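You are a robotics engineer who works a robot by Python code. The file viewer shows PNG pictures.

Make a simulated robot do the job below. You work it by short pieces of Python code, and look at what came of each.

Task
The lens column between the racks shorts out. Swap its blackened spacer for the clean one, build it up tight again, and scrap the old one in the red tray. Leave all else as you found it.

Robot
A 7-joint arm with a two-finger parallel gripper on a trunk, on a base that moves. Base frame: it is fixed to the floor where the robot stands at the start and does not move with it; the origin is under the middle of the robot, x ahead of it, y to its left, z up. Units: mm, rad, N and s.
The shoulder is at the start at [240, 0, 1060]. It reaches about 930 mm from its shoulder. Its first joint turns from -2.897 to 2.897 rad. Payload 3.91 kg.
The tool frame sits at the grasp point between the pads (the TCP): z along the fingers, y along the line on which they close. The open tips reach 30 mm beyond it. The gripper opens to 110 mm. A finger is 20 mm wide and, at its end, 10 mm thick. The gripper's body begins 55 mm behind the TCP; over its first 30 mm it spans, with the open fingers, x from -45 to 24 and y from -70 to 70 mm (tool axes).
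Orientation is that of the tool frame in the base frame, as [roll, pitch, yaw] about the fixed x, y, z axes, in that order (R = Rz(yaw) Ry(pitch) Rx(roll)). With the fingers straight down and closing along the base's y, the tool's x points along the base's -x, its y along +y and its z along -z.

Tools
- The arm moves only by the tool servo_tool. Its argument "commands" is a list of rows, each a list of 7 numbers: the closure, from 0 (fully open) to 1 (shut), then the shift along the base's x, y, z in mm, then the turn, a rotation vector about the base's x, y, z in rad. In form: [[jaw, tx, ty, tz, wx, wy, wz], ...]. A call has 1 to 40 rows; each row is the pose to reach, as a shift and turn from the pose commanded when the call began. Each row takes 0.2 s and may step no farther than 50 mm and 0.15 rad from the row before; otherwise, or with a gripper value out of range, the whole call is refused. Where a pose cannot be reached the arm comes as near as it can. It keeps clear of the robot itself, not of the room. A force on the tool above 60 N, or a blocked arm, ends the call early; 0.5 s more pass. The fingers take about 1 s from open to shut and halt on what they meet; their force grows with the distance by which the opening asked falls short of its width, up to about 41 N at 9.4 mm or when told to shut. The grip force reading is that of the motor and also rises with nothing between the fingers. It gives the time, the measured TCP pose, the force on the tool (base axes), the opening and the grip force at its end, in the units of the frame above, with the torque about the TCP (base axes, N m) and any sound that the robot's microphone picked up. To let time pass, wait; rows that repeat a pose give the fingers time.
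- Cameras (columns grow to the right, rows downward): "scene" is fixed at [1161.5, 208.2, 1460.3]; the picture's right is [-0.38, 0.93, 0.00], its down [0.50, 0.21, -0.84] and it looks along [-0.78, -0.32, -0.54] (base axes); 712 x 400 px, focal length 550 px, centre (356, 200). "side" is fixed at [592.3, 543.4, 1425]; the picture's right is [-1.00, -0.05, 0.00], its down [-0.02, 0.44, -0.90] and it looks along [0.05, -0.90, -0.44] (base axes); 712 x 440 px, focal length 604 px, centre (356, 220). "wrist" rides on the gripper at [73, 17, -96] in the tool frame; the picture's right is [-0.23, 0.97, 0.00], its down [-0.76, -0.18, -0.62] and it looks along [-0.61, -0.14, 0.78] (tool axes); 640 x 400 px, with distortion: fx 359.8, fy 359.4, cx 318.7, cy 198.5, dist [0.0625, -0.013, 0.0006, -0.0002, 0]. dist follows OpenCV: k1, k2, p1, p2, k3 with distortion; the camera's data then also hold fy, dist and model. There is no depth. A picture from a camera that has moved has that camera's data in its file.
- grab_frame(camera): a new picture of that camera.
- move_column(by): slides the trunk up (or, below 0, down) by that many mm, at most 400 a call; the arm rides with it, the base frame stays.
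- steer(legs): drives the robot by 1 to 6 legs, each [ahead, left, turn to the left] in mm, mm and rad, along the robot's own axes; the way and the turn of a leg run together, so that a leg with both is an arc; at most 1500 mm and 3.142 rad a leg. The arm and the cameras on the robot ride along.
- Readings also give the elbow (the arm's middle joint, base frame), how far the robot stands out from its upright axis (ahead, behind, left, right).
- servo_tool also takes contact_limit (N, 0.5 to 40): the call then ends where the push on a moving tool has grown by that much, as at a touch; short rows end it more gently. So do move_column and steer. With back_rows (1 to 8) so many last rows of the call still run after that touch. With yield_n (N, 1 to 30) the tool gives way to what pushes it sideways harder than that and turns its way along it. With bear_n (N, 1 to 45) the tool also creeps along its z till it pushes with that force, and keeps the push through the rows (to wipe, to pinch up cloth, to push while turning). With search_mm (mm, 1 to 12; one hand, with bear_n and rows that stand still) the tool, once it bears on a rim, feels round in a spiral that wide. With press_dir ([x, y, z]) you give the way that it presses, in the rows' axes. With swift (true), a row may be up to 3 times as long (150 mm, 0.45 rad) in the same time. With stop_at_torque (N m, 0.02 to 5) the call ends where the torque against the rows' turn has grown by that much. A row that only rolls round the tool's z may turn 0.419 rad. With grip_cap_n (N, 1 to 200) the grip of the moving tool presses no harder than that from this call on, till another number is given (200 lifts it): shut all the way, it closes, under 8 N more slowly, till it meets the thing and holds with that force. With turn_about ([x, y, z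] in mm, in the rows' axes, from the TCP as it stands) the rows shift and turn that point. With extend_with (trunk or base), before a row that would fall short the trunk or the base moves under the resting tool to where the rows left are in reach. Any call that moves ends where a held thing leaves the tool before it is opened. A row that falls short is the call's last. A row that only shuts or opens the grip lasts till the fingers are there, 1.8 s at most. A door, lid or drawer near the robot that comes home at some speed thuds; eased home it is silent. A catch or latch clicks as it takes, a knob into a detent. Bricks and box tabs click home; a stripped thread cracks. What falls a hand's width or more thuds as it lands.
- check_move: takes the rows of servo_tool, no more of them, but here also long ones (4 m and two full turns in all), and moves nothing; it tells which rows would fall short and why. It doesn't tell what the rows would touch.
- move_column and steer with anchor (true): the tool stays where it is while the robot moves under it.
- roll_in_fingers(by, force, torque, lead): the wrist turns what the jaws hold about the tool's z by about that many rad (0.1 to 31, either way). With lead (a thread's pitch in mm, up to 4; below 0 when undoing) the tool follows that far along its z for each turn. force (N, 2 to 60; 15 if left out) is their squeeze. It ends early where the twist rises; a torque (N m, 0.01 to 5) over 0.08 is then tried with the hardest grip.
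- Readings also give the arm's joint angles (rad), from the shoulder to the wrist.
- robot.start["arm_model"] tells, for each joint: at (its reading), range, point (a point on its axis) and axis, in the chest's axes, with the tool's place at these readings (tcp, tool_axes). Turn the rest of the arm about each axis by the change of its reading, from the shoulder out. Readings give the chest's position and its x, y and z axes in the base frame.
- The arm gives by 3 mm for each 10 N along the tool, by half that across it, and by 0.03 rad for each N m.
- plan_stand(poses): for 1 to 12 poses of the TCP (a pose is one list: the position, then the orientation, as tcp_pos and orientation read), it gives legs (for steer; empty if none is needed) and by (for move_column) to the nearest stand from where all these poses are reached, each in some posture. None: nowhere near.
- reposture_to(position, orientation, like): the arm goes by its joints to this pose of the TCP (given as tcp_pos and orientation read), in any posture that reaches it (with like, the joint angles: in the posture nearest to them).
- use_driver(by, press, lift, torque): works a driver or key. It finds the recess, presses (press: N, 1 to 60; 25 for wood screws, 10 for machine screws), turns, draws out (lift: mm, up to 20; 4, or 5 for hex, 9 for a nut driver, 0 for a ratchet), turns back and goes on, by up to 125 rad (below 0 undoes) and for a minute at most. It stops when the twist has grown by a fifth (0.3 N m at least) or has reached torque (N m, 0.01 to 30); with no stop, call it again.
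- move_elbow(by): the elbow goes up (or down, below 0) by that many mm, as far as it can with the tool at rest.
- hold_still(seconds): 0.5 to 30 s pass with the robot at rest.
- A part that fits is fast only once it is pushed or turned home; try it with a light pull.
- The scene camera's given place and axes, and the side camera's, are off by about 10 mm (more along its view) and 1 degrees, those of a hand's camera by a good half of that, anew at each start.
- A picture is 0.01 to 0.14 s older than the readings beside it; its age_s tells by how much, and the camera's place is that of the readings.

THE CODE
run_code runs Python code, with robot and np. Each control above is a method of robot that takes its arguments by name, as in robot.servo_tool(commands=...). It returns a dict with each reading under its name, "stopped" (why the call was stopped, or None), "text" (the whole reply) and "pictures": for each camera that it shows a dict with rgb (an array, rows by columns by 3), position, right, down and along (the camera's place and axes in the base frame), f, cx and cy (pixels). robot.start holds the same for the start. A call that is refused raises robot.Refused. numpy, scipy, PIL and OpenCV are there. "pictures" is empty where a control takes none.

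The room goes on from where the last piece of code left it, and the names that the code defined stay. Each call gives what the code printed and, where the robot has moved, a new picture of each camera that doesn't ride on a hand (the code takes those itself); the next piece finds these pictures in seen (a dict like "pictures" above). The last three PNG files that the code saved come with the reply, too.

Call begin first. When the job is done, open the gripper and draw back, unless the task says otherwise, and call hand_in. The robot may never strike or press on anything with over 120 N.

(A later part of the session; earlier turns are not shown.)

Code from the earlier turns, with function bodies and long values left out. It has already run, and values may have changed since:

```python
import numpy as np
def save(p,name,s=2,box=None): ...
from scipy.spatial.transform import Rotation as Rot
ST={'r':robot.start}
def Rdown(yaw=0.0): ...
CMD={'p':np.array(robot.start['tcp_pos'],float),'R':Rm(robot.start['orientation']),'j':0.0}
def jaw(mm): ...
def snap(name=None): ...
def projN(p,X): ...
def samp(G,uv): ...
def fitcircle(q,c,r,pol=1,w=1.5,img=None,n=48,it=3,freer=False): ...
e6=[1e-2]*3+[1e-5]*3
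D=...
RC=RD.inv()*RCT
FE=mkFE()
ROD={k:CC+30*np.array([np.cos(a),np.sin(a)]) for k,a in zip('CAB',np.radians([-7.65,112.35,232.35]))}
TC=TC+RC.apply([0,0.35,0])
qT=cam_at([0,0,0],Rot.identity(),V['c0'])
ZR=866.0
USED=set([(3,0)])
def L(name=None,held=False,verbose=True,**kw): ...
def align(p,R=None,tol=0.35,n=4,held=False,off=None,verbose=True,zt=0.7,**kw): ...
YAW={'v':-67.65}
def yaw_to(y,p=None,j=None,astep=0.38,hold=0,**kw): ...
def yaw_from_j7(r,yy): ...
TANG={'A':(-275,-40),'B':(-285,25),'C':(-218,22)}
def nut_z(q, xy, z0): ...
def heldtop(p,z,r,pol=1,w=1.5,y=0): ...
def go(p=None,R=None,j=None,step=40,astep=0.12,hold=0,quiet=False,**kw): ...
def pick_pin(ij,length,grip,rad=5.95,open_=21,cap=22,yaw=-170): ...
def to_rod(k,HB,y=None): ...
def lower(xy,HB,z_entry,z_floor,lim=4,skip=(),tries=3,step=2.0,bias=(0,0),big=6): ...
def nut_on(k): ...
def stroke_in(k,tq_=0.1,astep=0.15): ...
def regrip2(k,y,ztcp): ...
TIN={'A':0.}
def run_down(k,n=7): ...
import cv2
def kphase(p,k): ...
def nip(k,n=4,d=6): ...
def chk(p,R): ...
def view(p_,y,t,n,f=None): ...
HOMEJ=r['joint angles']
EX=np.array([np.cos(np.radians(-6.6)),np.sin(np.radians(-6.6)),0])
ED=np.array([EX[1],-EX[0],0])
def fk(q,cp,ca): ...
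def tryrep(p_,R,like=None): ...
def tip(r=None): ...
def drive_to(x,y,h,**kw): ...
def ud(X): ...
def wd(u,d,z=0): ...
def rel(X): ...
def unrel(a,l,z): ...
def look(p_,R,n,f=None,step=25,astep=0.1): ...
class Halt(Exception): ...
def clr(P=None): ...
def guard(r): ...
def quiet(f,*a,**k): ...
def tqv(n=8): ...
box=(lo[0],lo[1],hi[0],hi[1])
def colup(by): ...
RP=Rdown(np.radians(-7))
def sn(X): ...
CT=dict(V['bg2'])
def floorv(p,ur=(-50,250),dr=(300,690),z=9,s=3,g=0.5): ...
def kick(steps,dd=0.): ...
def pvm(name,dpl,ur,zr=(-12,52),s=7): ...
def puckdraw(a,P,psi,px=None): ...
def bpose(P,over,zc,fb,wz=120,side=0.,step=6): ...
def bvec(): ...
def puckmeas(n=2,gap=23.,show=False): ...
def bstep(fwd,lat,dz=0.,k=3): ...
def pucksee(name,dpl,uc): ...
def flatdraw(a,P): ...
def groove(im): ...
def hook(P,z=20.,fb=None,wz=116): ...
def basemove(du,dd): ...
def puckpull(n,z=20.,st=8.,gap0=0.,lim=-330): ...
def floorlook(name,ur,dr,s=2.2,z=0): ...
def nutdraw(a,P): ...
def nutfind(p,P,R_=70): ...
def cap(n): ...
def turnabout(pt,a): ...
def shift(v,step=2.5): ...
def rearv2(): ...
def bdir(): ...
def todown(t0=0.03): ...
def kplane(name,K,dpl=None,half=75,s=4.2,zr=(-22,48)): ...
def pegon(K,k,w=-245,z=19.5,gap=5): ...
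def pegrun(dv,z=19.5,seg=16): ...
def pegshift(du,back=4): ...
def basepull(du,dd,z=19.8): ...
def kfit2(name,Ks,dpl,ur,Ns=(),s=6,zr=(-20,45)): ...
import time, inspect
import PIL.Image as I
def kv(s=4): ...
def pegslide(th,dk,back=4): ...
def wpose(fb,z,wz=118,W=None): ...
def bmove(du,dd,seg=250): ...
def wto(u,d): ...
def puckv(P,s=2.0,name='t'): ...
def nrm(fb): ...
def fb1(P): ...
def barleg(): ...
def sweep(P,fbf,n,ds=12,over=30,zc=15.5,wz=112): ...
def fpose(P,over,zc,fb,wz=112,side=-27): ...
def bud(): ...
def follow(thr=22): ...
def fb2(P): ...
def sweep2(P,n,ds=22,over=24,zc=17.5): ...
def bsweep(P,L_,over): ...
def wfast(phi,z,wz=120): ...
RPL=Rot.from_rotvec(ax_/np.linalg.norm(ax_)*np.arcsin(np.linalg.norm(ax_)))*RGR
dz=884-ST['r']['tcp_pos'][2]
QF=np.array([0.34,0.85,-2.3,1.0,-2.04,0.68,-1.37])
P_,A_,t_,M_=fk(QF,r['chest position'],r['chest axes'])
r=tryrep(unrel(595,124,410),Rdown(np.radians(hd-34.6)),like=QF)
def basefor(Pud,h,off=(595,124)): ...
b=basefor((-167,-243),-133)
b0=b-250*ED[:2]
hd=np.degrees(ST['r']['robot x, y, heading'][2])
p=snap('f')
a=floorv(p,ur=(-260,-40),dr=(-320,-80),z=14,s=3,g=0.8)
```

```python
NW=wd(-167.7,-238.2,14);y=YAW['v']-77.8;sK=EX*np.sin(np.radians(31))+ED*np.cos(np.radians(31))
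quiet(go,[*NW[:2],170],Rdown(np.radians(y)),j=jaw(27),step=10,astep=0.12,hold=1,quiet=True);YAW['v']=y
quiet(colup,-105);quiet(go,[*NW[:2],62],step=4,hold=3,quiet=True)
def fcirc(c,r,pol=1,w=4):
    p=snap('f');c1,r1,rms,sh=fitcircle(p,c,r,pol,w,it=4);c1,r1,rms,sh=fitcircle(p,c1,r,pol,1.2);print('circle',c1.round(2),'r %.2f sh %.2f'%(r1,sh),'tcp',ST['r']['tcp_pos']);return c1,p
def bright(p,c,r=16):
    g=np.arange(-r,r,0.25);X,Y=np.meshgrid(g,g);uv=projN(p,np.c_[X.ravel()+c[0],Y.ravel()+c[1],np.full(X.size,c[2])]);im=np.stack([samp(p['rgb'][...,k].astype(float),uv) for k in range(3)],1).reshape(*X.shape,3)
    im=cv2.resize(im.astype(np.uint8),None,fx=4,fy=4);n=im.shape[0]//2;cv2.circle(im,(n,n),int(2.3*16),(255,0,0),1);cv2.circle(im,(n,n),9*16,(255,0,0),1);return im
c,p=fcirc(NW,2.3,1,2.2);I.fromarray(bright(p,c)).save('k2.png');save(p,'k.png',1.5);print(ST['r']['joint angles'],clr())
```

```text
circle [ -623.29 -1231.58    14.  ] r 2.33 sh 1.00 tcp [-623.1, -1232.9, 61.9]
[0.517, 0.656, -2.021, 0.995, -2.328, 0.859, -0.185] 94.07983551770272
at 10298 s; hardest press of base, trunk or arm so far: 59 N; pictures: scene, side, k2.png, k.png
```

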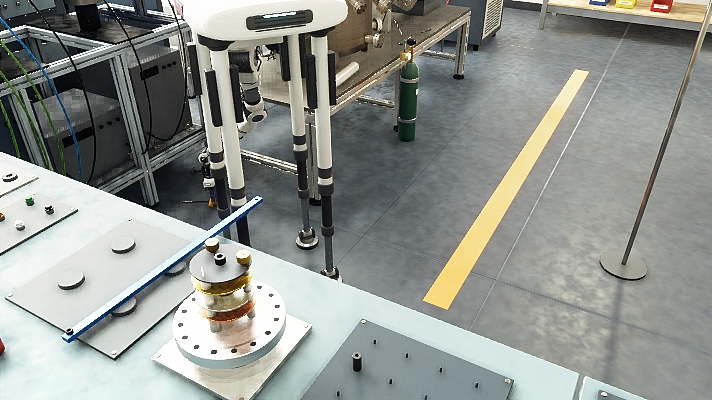

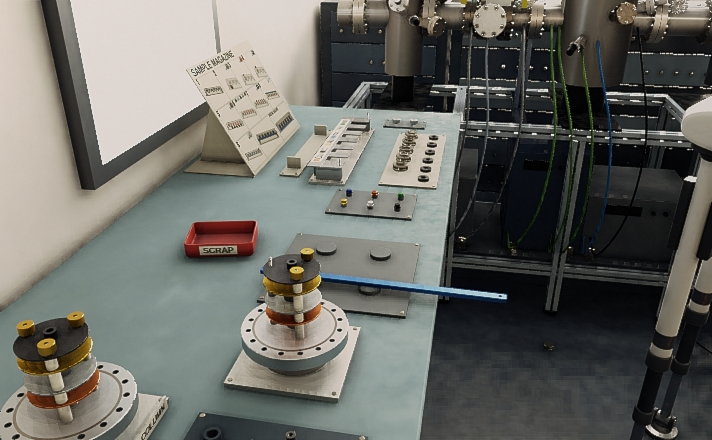

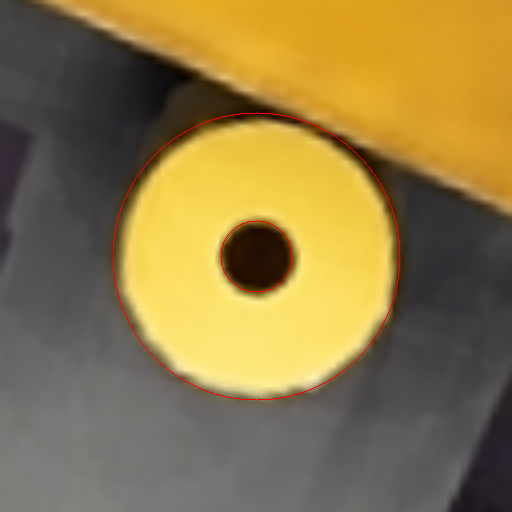

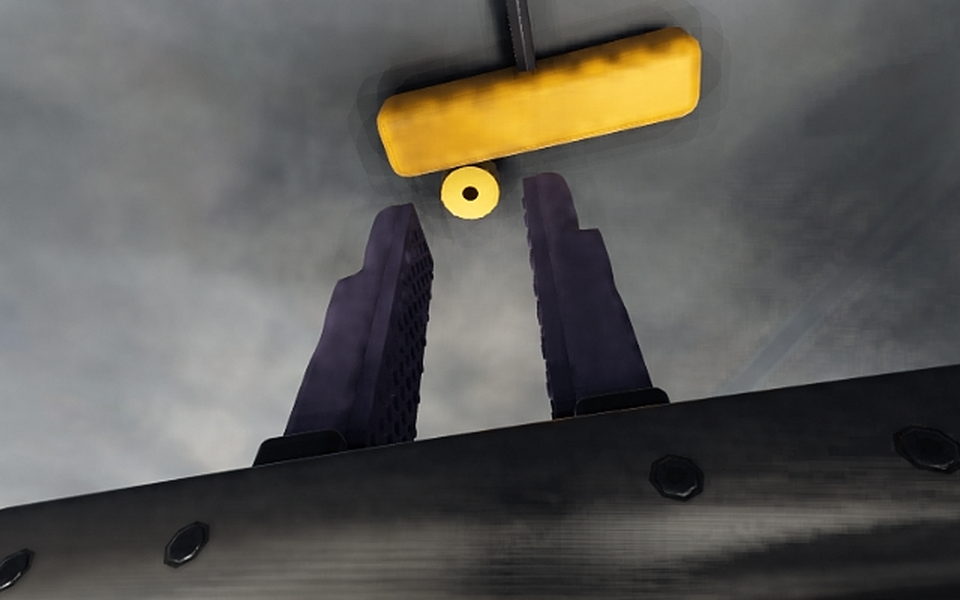

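```python
def tcp(): return np.array(ST['r']['tcp_pos'])
t=c[:2]-1.2*sK[:2]
quiet(go,CMD['p']+np.r_[t-tcp()[:2],48-tcp()[2]],step=3,hold=2,quiet=True)
r=go(CMD['p']+np.r_[t-tcp()[:2],33.5-tcp()[2]],step=2,hold=2,contact_limit=4,quiet=True);print(r['stopped'],r['contact_force'],r['tcp_pos'])
if not r['stopped']:
    c,p=fcirc(c,2.3,1,1.5)
    quiet(go,CMD['p']+np.r_[c[:2]-tcp()[:2],33.3-tcp()[2]],step=1,hold=3,quiet=True);c,p=fcirc(c,2.3,1,1.5)
    r=go(j=1,hold=6,grip_cap_n=30,quiet=True);zg=r['tcp_pos'][2];print(r['opening'],r['gripper_force'],zg)
    r=go(CMD['p']+[0,0,25],step=3,hold=2,contact_limit=7,quiet=True);p=snap('s1');print(r['opening'],r['stopped'])
    cb,rr,sh=heldtop(p,zg-14,2.3);print('bore',cb.round(2),rr,sh);HB=np.array([cb[0],0,zg]);save(p,'k.png',1.5)
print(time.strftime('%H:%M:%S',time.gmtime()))
```

```text
None [0.7, -0.4, -0.7] [-624.2, -1231.2, 34.6]
circle [ -623.11 -1231.7     14.  ] r 2.29 sh 1.00 tcp [-624.2, -1231.2, 34.6]
circle [ -622.91 -1232.18    14.  ] r 2.24 sh 1.00 tcp [-622.2, -1230.3, 33.1]
17.0 23.0 33.1
17.0 None
Traceback (most recent call last):
  File "code818", line 10, in <module>
    cb,rr,sh=heldtop(p,zg-14,2.3);print('bore',cb.round(2),rr,sh);HB=np.array([cb[0],0,zg]);save(p,'k.png',1.5)
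             ~~~~~~~^^^^^^^^^^^^^
  File "code66", line 6, in heldtop
    c,rr,rms,sh=fitcircle(tq(p),[0,y,z],r,pol,w);return c,rr,sh
                          ~~^^^
  File "code267", line 4, in tq
    for i in range(n):
             ~~~~~^^^
TypeError: 'dict' object cannot be interpreted as an integer
at 10307 s; hardest press of base, trunk or arm so far: 59 N; pictures: scene, side
```

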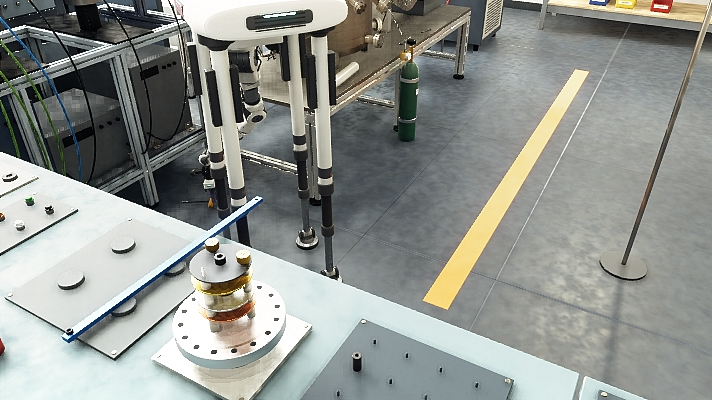

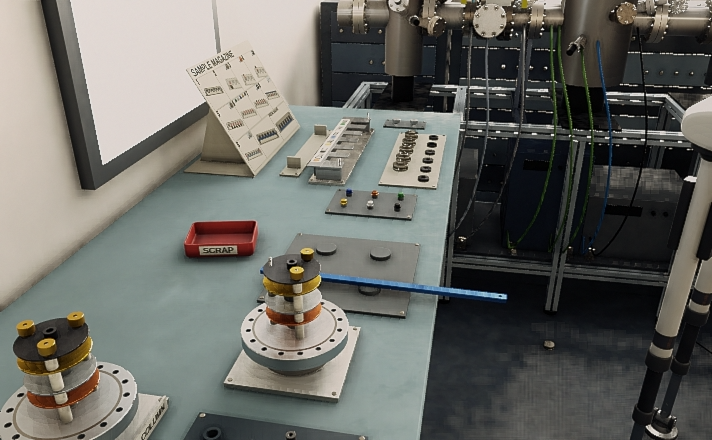

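```python
def tqp(p): return dict(p,position=CT['position'],right=CT['right'],down=CT['down'],along=CT['along'])
def heldtop(p,z,r,pol=1,w=1.5,y=0):
    c,rr,rms,sh=fitcircle(tqp(p),[0,y,z],r,pol,w);return c,rr,sh
import types,dis
def names(code):
    s={i.argval for i in dis.get_instructions(code) if i.opname=='LOAD_GLOBAL'}
    for k in code.co_consts:
        if isinstance(k,types.CodeType): s|=names(k)
    return s
seen_=set();out=[]
def walk(n):
    if n in seen_ or n not in globals(): return
    seen_.add(n);o=globals()[n]
    if isinstance(o,types.FunctionType) and o.__code__.co_filename.startswith('code'):
        out.append('%s@%s'%(n,o.__code__.co_filename[4:]))
        for m in names(o.__code__): walk(m)
    elif not isinstance(o,types.ModuleType): out.append('%s:%s%s'%(n,type(o).__name__,getattr(o,'shape','') if isinstance(o,np.ndarray) else (len(o) if isinstance(o,(list,dict,set,tuple)) else '')))
for n in 'to_rod lower stroke_in run_down nip pick_pin'.split(): walk(n)
print(' '.join(out))
p=snap('s1');cb,rr,sh=heldtop(p,zg-14,2.3,w=2.2);print('bore',cb.round(2),rr,sh);HB=np.array([cb[0],0,zg]);save(p,'k.png',1.5)
```

```text
to_rod@86 CMD:dict3 goyaw@68 YAW:dict1 Rdown@3 Rot:type yaw_to@62 sync@3 ST:dict1 Rm@142 robot:Robot yaw_from_j7@62 go@67 rows_to@3 show@724 rearv@723 avgsnap@140 snap@11 V:dict608 kpv@685 plfix@597 ED:ndarray(3,) mcd:function camM@575 wd@170 EX:ndarray(3,) LEG:ndarray(3,) rkey@605 uT:ndarray(3,) _rkey@595 NU:list3 rmark@595 ud@170 kaxes@304 bT:ndarray(3,) CT:dict15 PEG:ndarray(3,) nT:ndarray(3,) rectv@594 L@61 loc2@50 fingermask@50 box:tuple4 projN@13 qT:dict15 PIN:dict16 e6:list6 samp@13 pert@15 FE:dict27 ZR:float tool_of@25 TC:ndarray(3,) RC:Rotation Mof@25 pinpts@50 RP:Rotation corr@12 D:ndarray(6,) circ@14 gn@24 detect@23 proj@2 fitcircle@14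 gray@13 USED:set2 adopt@39 ROD:dict3 YIN:dict3 lower@90 align@61 meanF@64 stroke_in@99 TANG:dict3 TIN:dict2 run_down@100 regrip2@99 nut_z@64 ray@2 jaw@3 nip@110 kphase@110 knurl@106 pick_pin@85
bore [-0.15 -0.61 19.1 ] 2.25875741520174 1.0
at 10307 s; hardest press of base, trunk or arm so far: 59 N; pictures: k.png
```

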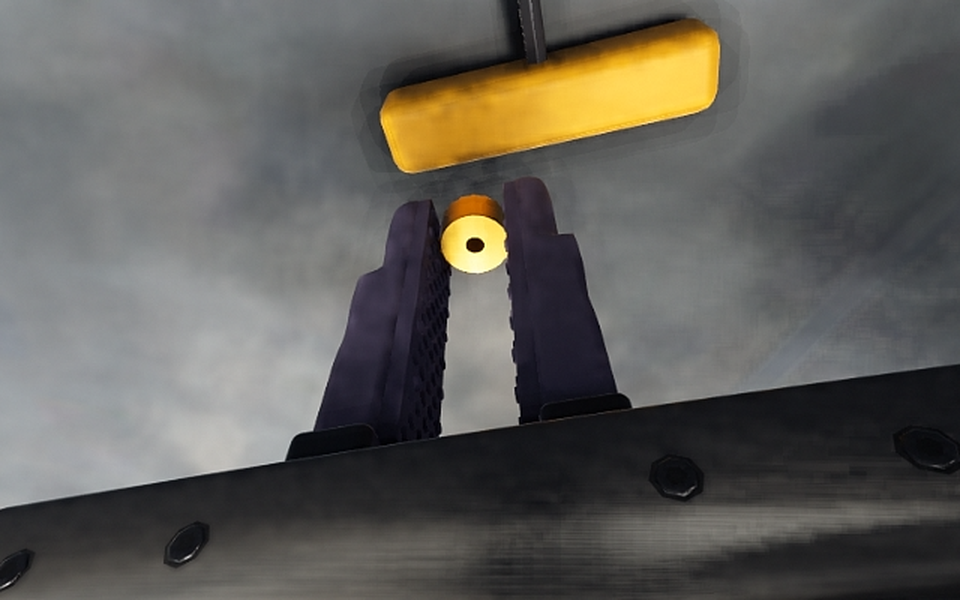

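```python
def show(r): print(r['tcp_pos'],r['contact_force'],r['opening'])
print(box,e6,ZR,TC,RC.as_rotvec(),RP.as_rotvec(),qT['position'],CT['position'],USED,TIN,D)
quiet(colup,120)
hd=np.degrees(ST['r']['robot x, y, heading'][2]);guard(go(CMD['p'],Rdown(np.radians(hd-34.6)),astep=0.1,hold=1,quiet=True))
quiet(drive_to,b0[0],b0[1],-133);quiet(colup,1160-ST['r']['chest position'][2]);drive_to(-200,-150,-60)
```

```text
(np.int64(281), np.int64(4), np.int64(373), np.int64(109)) [0.01, 0.01, 0.01, 1e-05, 1e-05, 1e-05] 866.0 [ -0.83136175  -1.41940287 118.95736026] [ 0.47854802  0.60320692 -1.72953882] [0.19178964 3.13573295 0.        ] [ 70.85007487  17.62503053 -93.93180833] [ 71.52234961  17.24251501 -95.03009088] {(3, 0), (1, 0)} {'A': np.float64(1532.6393706298893), 'B': np.float64(1595.0646643065209)} [ 0.96388144  0.35757557  1.98170618  0.00013867 -0.00170891  0.00482059]
base [-207.7, -148.0, -1.017] tcp [214.5, -586.7, 402.7] elbow [-0.3, -588.6, 899.2] stop None
  tip [ 215. -707.   13.] 16.8
at 10321 s; hardest press of base, trunk or arm so far: 59 N; pictures: scene, side
```

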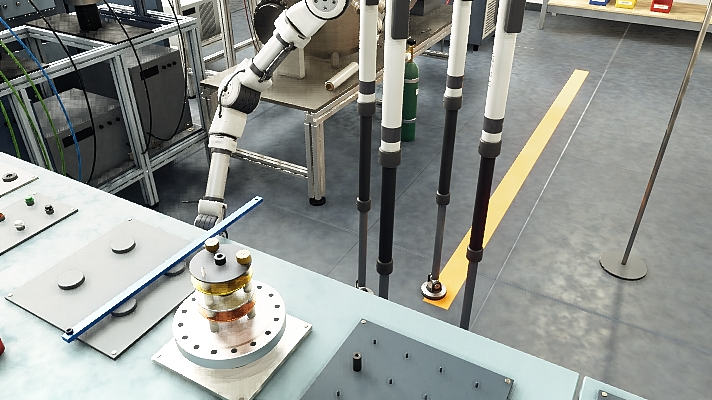

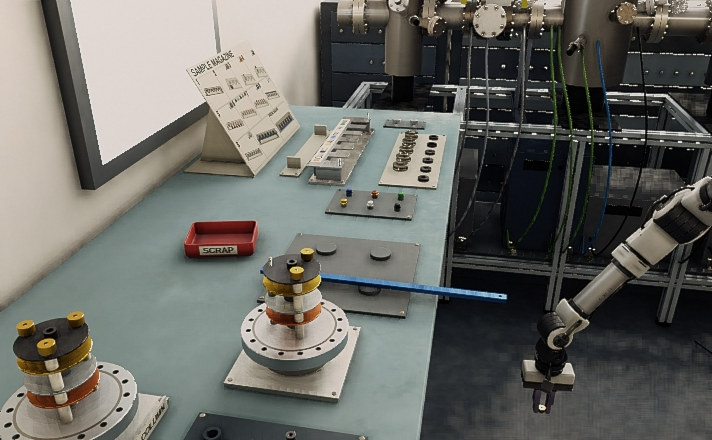

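```python
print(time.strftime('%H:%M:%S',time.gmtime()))
def box(xs,ys,zs): return np.array([[x,y,z] for x in xs for y in ys for z in zs],float)
RP=1.9
def tqp(p): return dict(p,position=qT['position'],right=qT['right'],down=qT['down'],along=qT['along'])
HOMEJ=[0.84,1.9,-1.12,1.86,-1.1,1.88,-2.1] if 'HOMEJ' not in globals() else HOMEJ
def hdg(): return np.degrees(ST['r']['robot x, y, heading'][2])
def raise_up(y0=-34.6,y1=7):
    for i,(a,b_,z) in enumerate([(630,100,500),(660,70,700),(685,35,900),(700,0,1100),(680,0,1150)]):
        R=Rdown(np.radians(hdg()+y0+(y1-y0)*min(1,(i+1)/4)));pp=unrel(a,b_,z)
        if not chk(pp,R): raise Halt('reach')
        r=go(pp,R,step=25,astep=0.06,hold=0,quiet=True);guard(r)
    print(np.round(r['joint angles'],2),r['elbow'],r['chest position'],r['opening'])
quiet(drive_to,-330,-120,-60)
raise_up()
print({k:(np.round(v[0],1).tolist(),v[1]) for k,v in FE.items()})
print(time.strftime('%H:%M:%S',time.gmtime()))
```

```text
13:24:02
[ 1.02  1.96 -1.31  1.86 -1.12  1.69 -2.34] [-332.0, -631.7, 1297.0] [-255.3, -240.8, 1151.8] 16.8
{'h0': ([784.8, -135.8, 918.1], 4.15), 'h1': ([773.7, -113.1, 918.1], 4.15), 'h2': ([754.7, -96.3, 918.1], 4.15), 'h3': ([730.7, -88.0, 918.1], 4.15), 'h4': ([705.4, -89.6, 918.1], 4.15), 'h5': ([682.6, -100.7, 918.1], 4.15), 'h6': ([665.8, -119.7, 918.1], 4.15), 'h7': ([657.6, -143.7, 918.1], 4.15), 'h8': ([659.2, -169.0, 918.1], 4.15), 'h9': ([670.3, -191.8, 918.1], 4.15), 'h10': ([689.3, -208.5, 918.1], 4.15), 'h11': ([713.2, -216.8, 918.1], 4.15), 'h12': ([738.5, -215.2, 918.1], 4.15), 'h13': ([761.3, -204.1, 918.1], 4.15), 'h14': ([778.1, -185.1, 918.1], 4.15), 'h15': ([786.3, -161.1, 918.1], 4.15), 'G1': ([567.4, -265.1, 867.7], 3.2), 'G2': ([801.2, -296.7, 867.8], 3.2), 'R1': ([619.1, 4.6, 867.6], 3.4),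 'R2': ([823.2, -23.0, 867.9], 3.4), 'R3': ([648.3, 219.2, 867.1], 3.4), 'R4': ([852.5, 191.1, 867.8], 3.4), 'S1': ([640.0, -214.3, 869.5], 3.5), 'S2': ([659.6, -70.2, 869.0], 3.5), 'S3': ([804.1, -90.0, 868.9], 3.5), 'S4': ([784.4, -234.4, 869.2], 3.5), 'K': ([799.8, 13.6, 874.5], 6.68)}
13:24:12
at 10332 s; hardest press of base, trunk or arm so far: 59 N; pictures: scene, side
```

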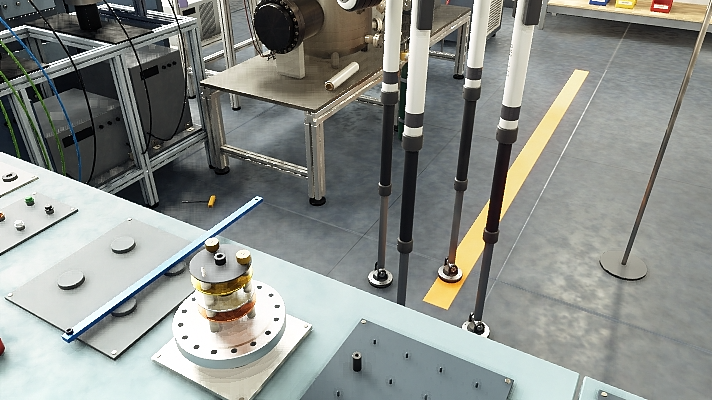

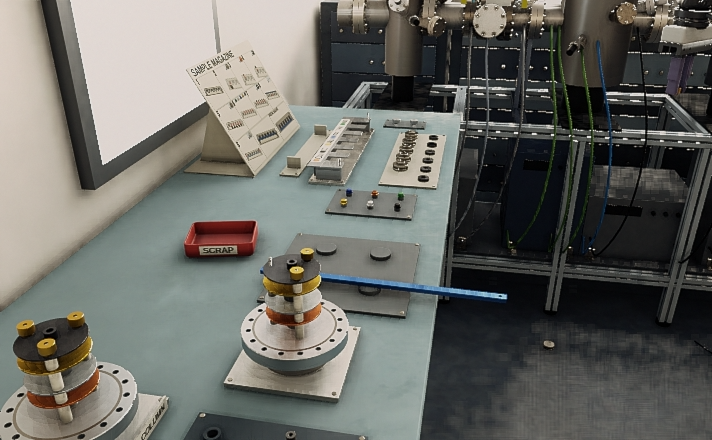

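```python
quiet(drive_to,-150,-70,0);drive_to(49.9,-68.6,0)
YAW['v']=yaw_from_j7(ST['r'],np.degrees((CMD['R']*Rdown().inv()).as_rotvec()[2]));print(YAW['v'])
guard(go([700,-100,1130],Rdown(np.radians(7)),step=20,hold=2,quiet=True));YAW['v']=7
p=snap('s1');cb,rr,sh=heldtop(p,zg-14,2.3,w=2.2);print('bore',cb.round(2),rr,sh,p['open']);HB=np.array([cb[0],0,zg])
if sh>0.7 and 16<p['open']<17.8:
    q=to_rod('C',HB,TANG['C'][1]);print(ST['r']['stopped'],ST['r']['opening'],ST['r']['joint angles']);save(q,'a.png',1.5)
    cb2,rr,sh=heldtop(q,zg-14,2.3);print(cb2.round(2),sh,(q['T']+q['R'].apply(HB)-[*ROD['C'],1025.3]).round(2))
```

```text
base [48.7, -67.5, -0.001] tcp [728.8, -73.6, 1150.8] elbow [485.3, -337.3, 1295.0] stop None
  tip [846. -54. 761.] 16.8
6.565691652534801
bore [ 0.01 -0.02 19.1 ] 2.2760991582229853 1.0 16.8
loc [ 752.05 -156.02 1067.05] dcmd [ 0.35  0.39 -0.35] drot [0.6 2.4 2.1] n 5 0 sg [0.17 0.19 0.3 ] rms 0.65
loc [ 751.41 -157.03 1064.09] dcmd [-0.29 -0.63 -0.31] drot [-0.7  2.6  2.5] n 5 0 sg [0.17 0.19 0.27] rms 0.60
None 16.8 [1.134, 1.785, -1.422, 1.859, -1.321, 1.651, -2.745]
[-0.   -0.01 19.1 ] 1.0 [-0.39 -0.65  5.69]
at 10343 s; hardest press of base, trunk or arm so far: 59 N; pictures: scene, side, a.png
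```

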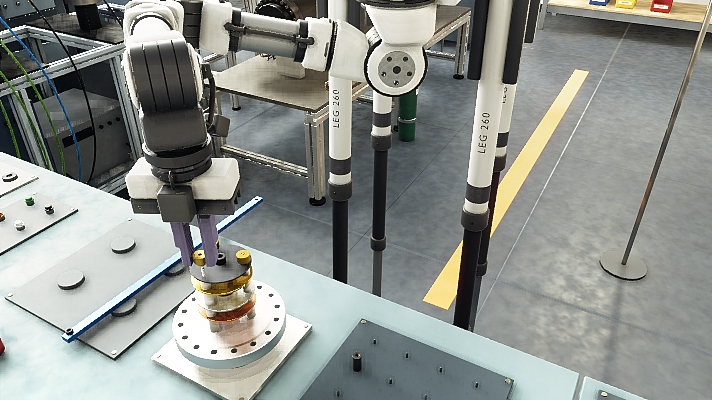

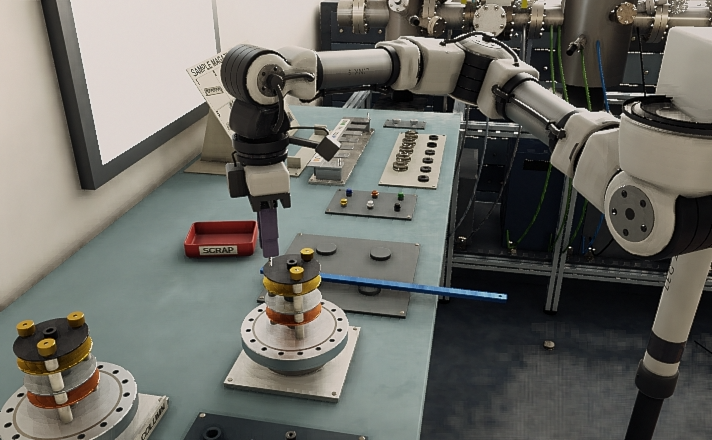

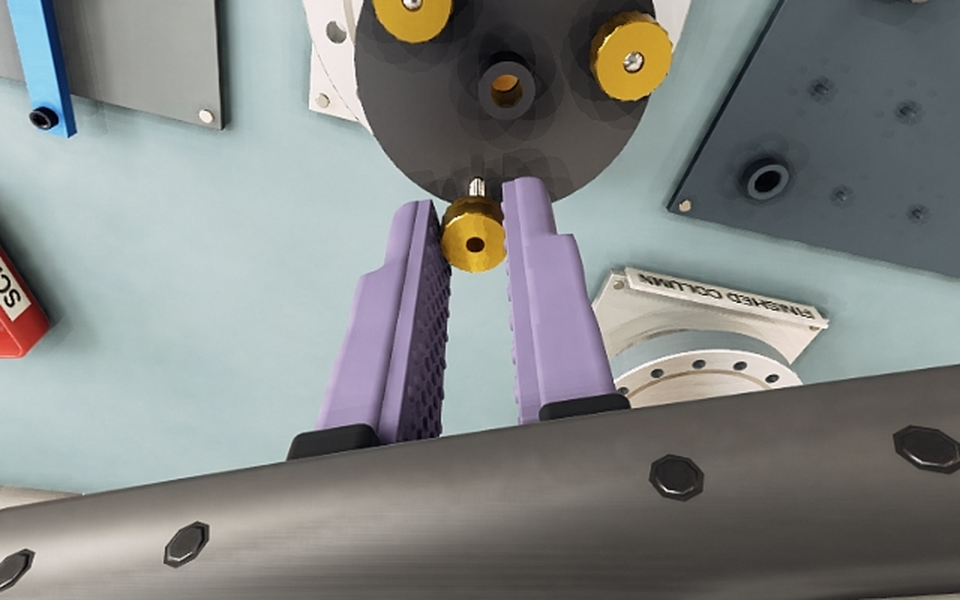

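```python
ok,q=lower(ROD['C'],HB,1025.3,1014.1,lim=4,big=3);print(ok,ST['r']['opening']);save(q,'a.png',1.5)
if ok:
    TIN['C']=0.;r=stroke_in('C');save(snap(),'b.png',1.5)
```

```text
aligned err [-0.37  0.19 -0.6 ] tilt [-0.7  5.7  1.7] iters 1 n 5 sg [0.17 0.19 0.28]
  foot [  -0.08    0.13 1024.93] [-0.07 -0.18 -0.72]
  foot [  -0.18    0.13 1023.37] [-0.29 -0.22  0.14]
  foot [  -0.1     0.18 1021.13] [-0.25  0.11 -0.57]
  foot [  -0.4     0.18 1017.95] [ 1.18 -0.39  0.62]
  foot [  -0.04    0.23 1015.34] [-0.84 -0.33 -0.19]
  foot [   0.09   -0.03 1014.03] [ 0.09 -0.06  2.71]
True 16.8
C in 0.67 turns yaw -220 F [-1.91 -1.09  2.84] T [0.03, 0.04, 0.03] None
at 10356 s; hardest press of base, trunk or arm so far: 59 N; pictures: scene, side, a.png, b.png
```

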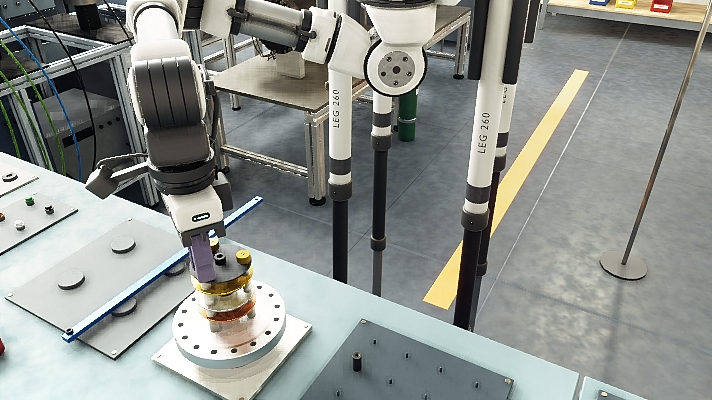

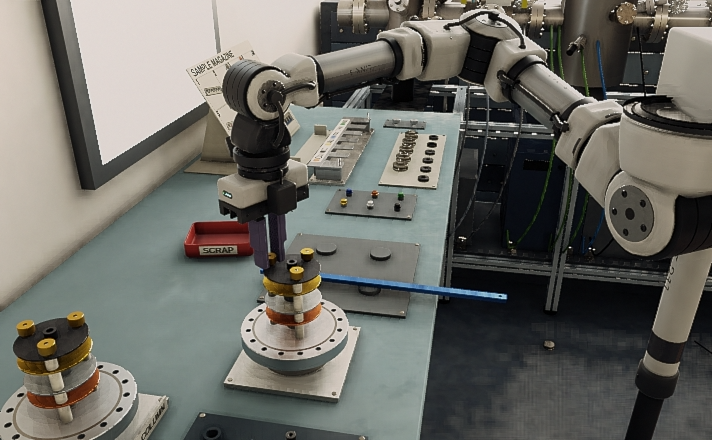

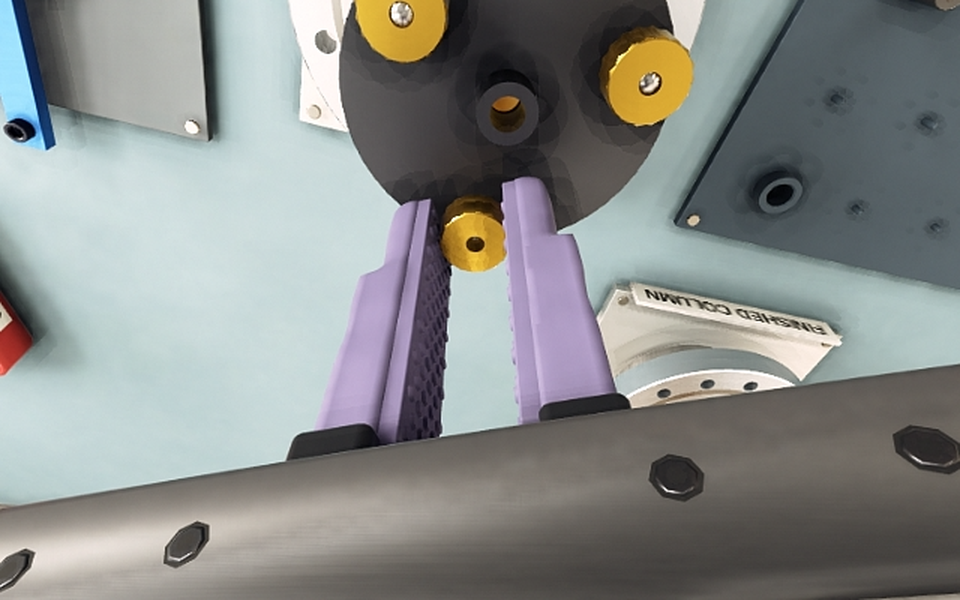

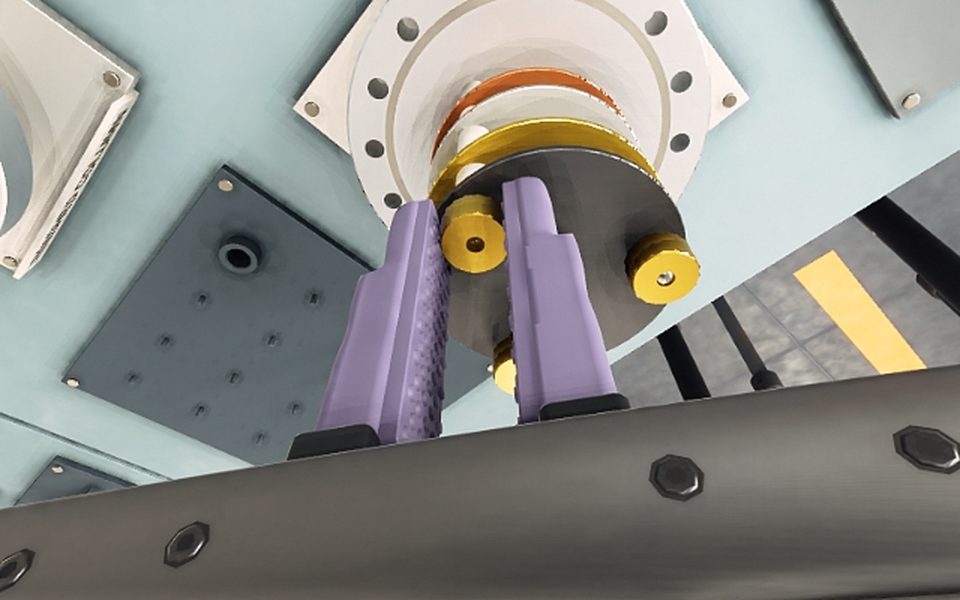

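```python
r=run_down('C',7);save(snap(),'b.png',1.5)
```

```text
free nut top 1027.69 (1.00) tool [  -0.57    1.03 1059.93]
C in 1.33 turns yaw -220 F [-0.97  0.02  0.02] T [0.0, -0.06, 0.0] None
  free nut top 1026.96 (1.00) tool [  -0.12   -0.47 1060.3 ]
C in 2.00 turns yaw -220 F [-0.24  0.18  0.02] T [-0.03, 0.0, -0.02] None
  free nut top 1026.15 (1.00) tool [  -0.85   -0.34 1061.48]
C in 2.67 turns yaw -220 F [-3.53 -0.3  -0.04] T [-0.04, 0.08, -0.01] None
  free nut top 1026.16 (1.00) tool [  -1.71   -0.16 1061.26]
C in 3.33 turns yaw -220 F [-5.91 -0.1   0.4 ] T [0.08, 0.15, -0.01] None
  free nut top 1026.13 (1.00) tool [   1.61   -0.29 1060.73]
C in 4.00 turns yaw -220 F [ 0.16 -0.31  0.34] T [-0.08, -0.01, 0.07] None
  free nut top 1025.76 (1.00) tool [   0.47    0.55 1060.74]
STOP stopped in row 29: the torque grew by the amount asked; the commanded pose is now the measured one [1.5, 0.8, -0.9] [0.03, 0.01, -0.1]
C in 4.48 turns yaw -153 F [ 1.5  0.8 -0.9] T [0.03, 0.01, -0.1] stopped in row 29: the torque grew by the amount asked; the commanded pose is now the measured one
at 10456 s; hardest press of base, trunk or arm so far: 59 N; pictures: scene, side, b.png
```

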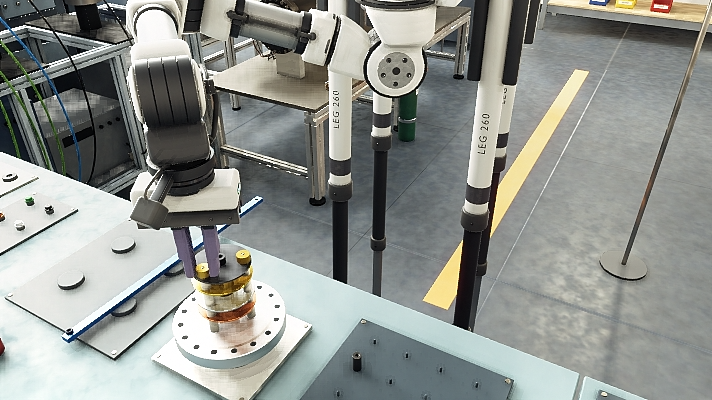

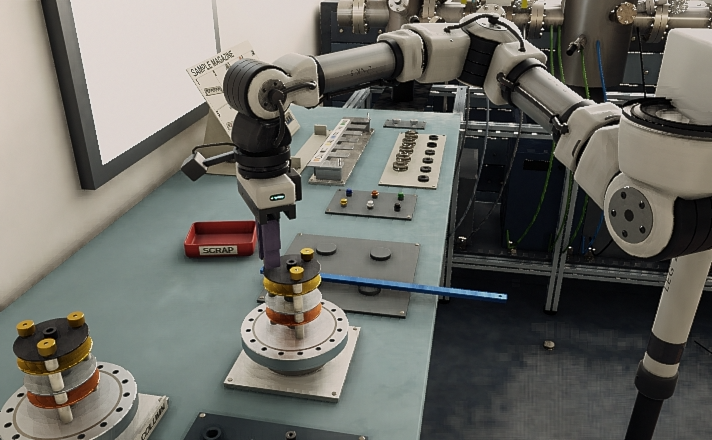

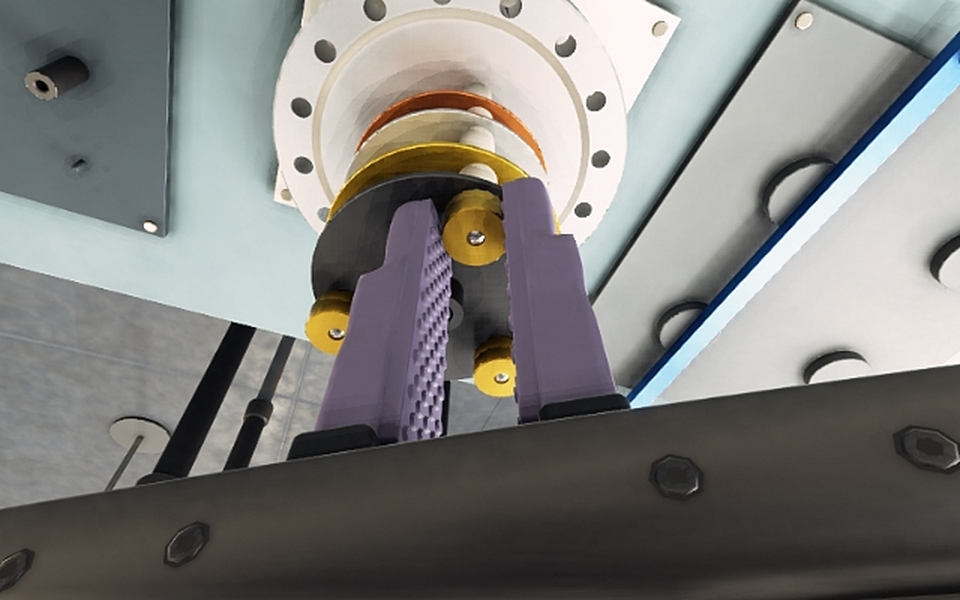

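```python
def nip2(n=4,d=6):
    ims=[snap()]
    for i in range(n):
        r=yaw_to(YAW['v']-d,astep=0.035,hold=1,stop_at_torque=0.22)
        try: kp=kphase(snap(),'C')
        except Exception as e: kp=str(e)[:40]
        print('yaw %.0f'%YAW['v'],'Tz',r['ft_torque'][2],'open',r['opening'],kp,[l for l in r['text'].split('\n') if any(w in l for w in('sound','heard','click','crack'))])
        if r['stopped']: break
print(kphase(snap(),'C'));nip2(5)
```

```text
(-6.5, 0.09)
yaw -159 Tz 0.01 open 16.6 (6.2, 0.1) []
yaw -165 Tz 0.12 open 16.6 (0.0, 0.09) []
yaw -171 Tz 0.1 open 16.6 (-6.1, 0.08) []
yaw -177 Tz 0.14 open 16.6 (-9.2, 0.1) []
yaw -183 Tz 0.1 open 16.6 (4.2, 0.1) []
at 10462 s; hardest press of base, trunk or arm so far: 59 N; pictures: scene, side
```

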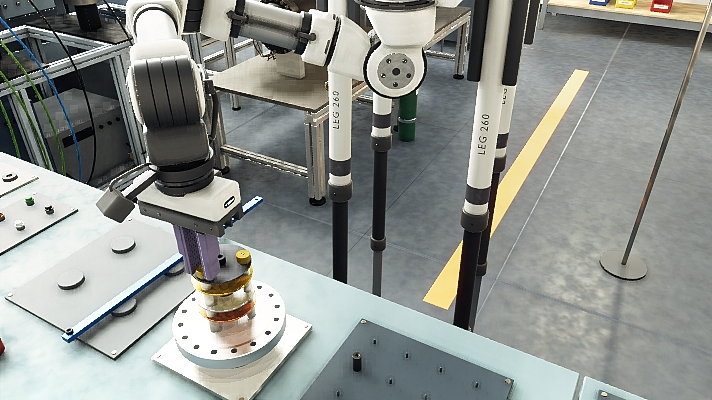

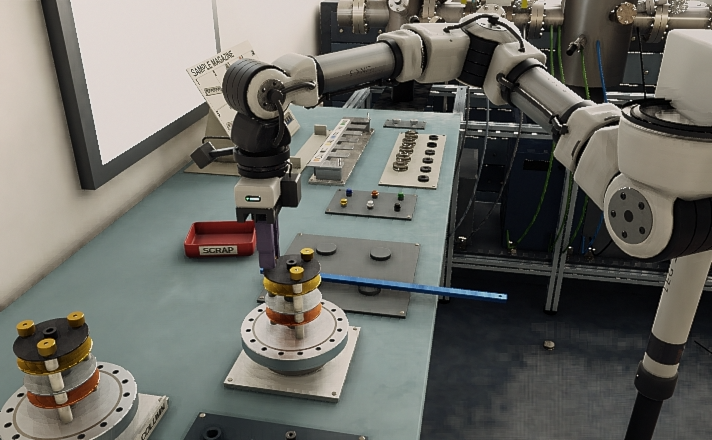

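```python
nip2(6)
q=L(held=True,verbose=False);print(nut_z(q,ROD['C'],1025.1),[nut_z(q,ROD[k],1025.1) for k in 'B']);save(q,'b.png',1.5)
```

```text
yaw -189 Tz 0.13 open 16.6 (-1.6, 0.11) []
yaw -195 Tz 0.12 open 16.6 (-6.5, 0.09) []
yaw -201 Tz 0.16 open 16.6 (7.3, 0.08) []
yaw -207 Tz 0.16 open 16.8 (6.5, 0.08) []
yaw -213 Tz 0.14 open 17.0 (7.5, 0.1) []
yaw -219 Tz 0.09 open 16.8 (7.0, 0.09) []
(np.float64(1025.1865454574383), np.float64(0.7916666666666666)) [(np.float64(1025.0816992821167), np.float64(0.7291666666666666))]
at 10468 s; hardest press of base, trunk or arm so far: 59 N; pictures: scene, side, b.png
```

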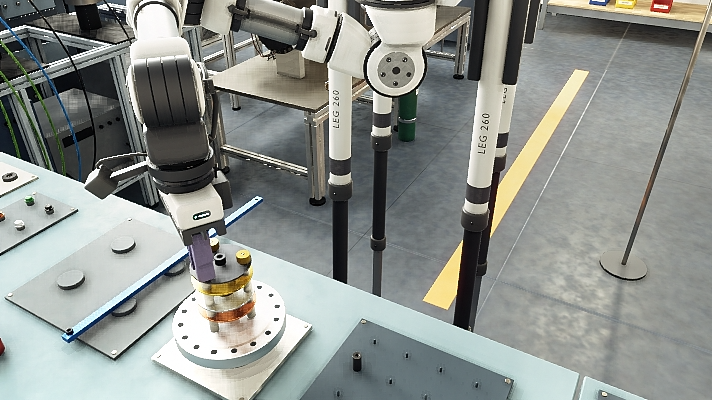

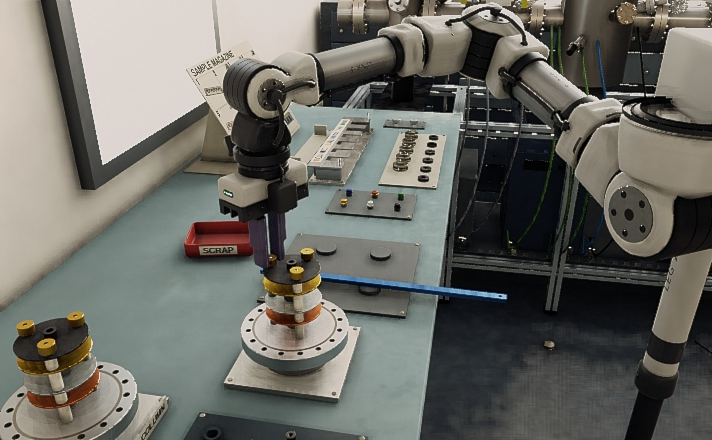

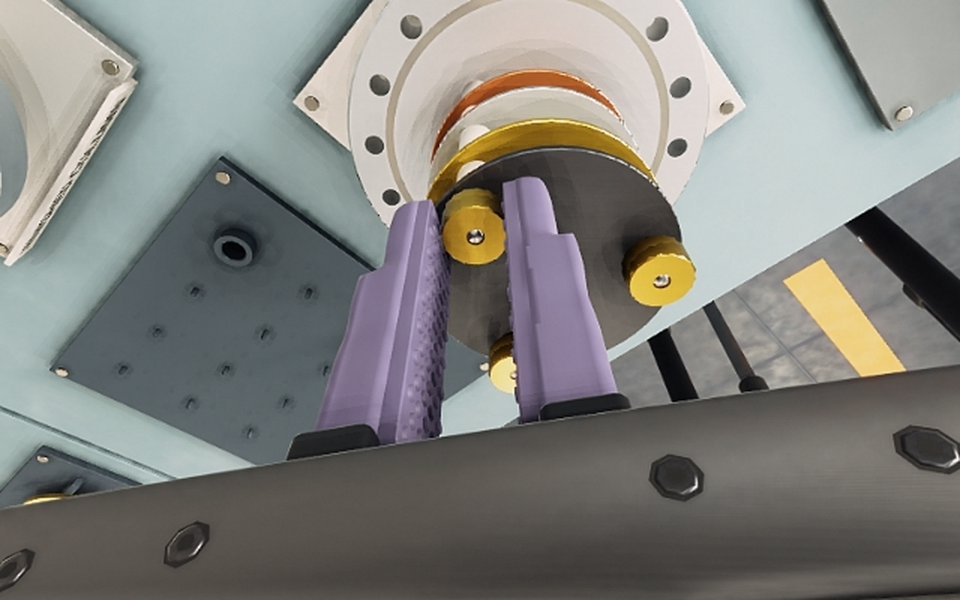

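```python
quiet(go,j=jaw(20.6),hold=3,quiet=True);quiet(go,[*CMD['p'][:2],1062],step=4,quiet=True);quiet(go,[*CMD['p'][:2],1095],step=20,quiet=True)
res=pick_pin((1,0),26,18,yaw=-170)
if res is not None:
    off,p=res;save(p,'a.png',1.2)
    if 10<p['open']<13:
        guard(go([*CMD['p'][:2],1100],step=35,quiet=True));guard(go([880,-420,1100],step=35,quiet=True));guard(go([920,-487,975],step=25,hold=1,quiet=True));print(ST['r']['opening'],ST['r']['joint angles'])
        save(snap(),'b.png',1.5)
```

```text
loc [701.27  26.22 929.57] dcmd [ 0.44 -0.85  1.57] drot [ 0.7 -2.   3. ] n 0 6 sg [0.18 0.16 0.28] rms 0.49
  part at [ 0.82 -0.25] 5.99 0.71
aligned err [ 0.28  0.01 -0.3 ] tilt [-0.8 -3.1  1.1] iters 1 n 4 sg [0.16 0.15 0.27]
loc [701.75  27.15 903.38] dcmd [-0.11  1.74 -1.17] drot [-3.5  6.5  2.3] n 0 4 sg [0.21 0.2  0.34] rms 0.72
  foot in tool [ 0.11  0.21 37.38] open 11.0 19.4
  open 11.0 19.4
OFF! clock: 10490.0
tcp_pos: [896.6, -445.4, 1043.8]
orientation: [-3.142, 0.005, 0.176]
contact_force: [-0.5, 0.0, 0.3]
ft_torque: [0.0, 0.0, 0.0]
opening: 11.0
gripper_force: 19.4
joint angles: [0.682, 1.689, -1.457, 0.267, -1.653, 1.719, -0.595]
elbow: [584.8, -271.4, 1199.8]
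out of reach, approached as far as the arm can: row 3 (row 3: the arm is stretched; short by 8.0 mm and 0.0 rad)
joints allow a turn about the tool's z of: [3.665, -2.443]
trunk travel left (down, up): [-664.0, 19.0]
robot x, y, heading: [49.0, -67.5, -0.001]
stands out: [952.0, 340.0, 340.0, 434.0]
chest position: [187.7, -70.9, 1152.2]
chest axes: [[1.0, -0.0029, 0.0006], [0.0029, 1.0, 0.0003], [-0.0006, -0.0003, 1.0]]
hardest press of base, trunk or arm so far: 59 N
stops so far: 12
NOTE ['out of reach, approached as far as the arm can: row 3 (row 3: the arm is stretched; short by 8.0 mm and 0.0 rad)']
11.0 [0.682, 1.689, -1.457, 0.267, -1.653, 1.719, -0.595]
at 10490 s; hardest press of base, trunk or arm so far: 59 N; pictures: scene, side, a.png, b.png
```

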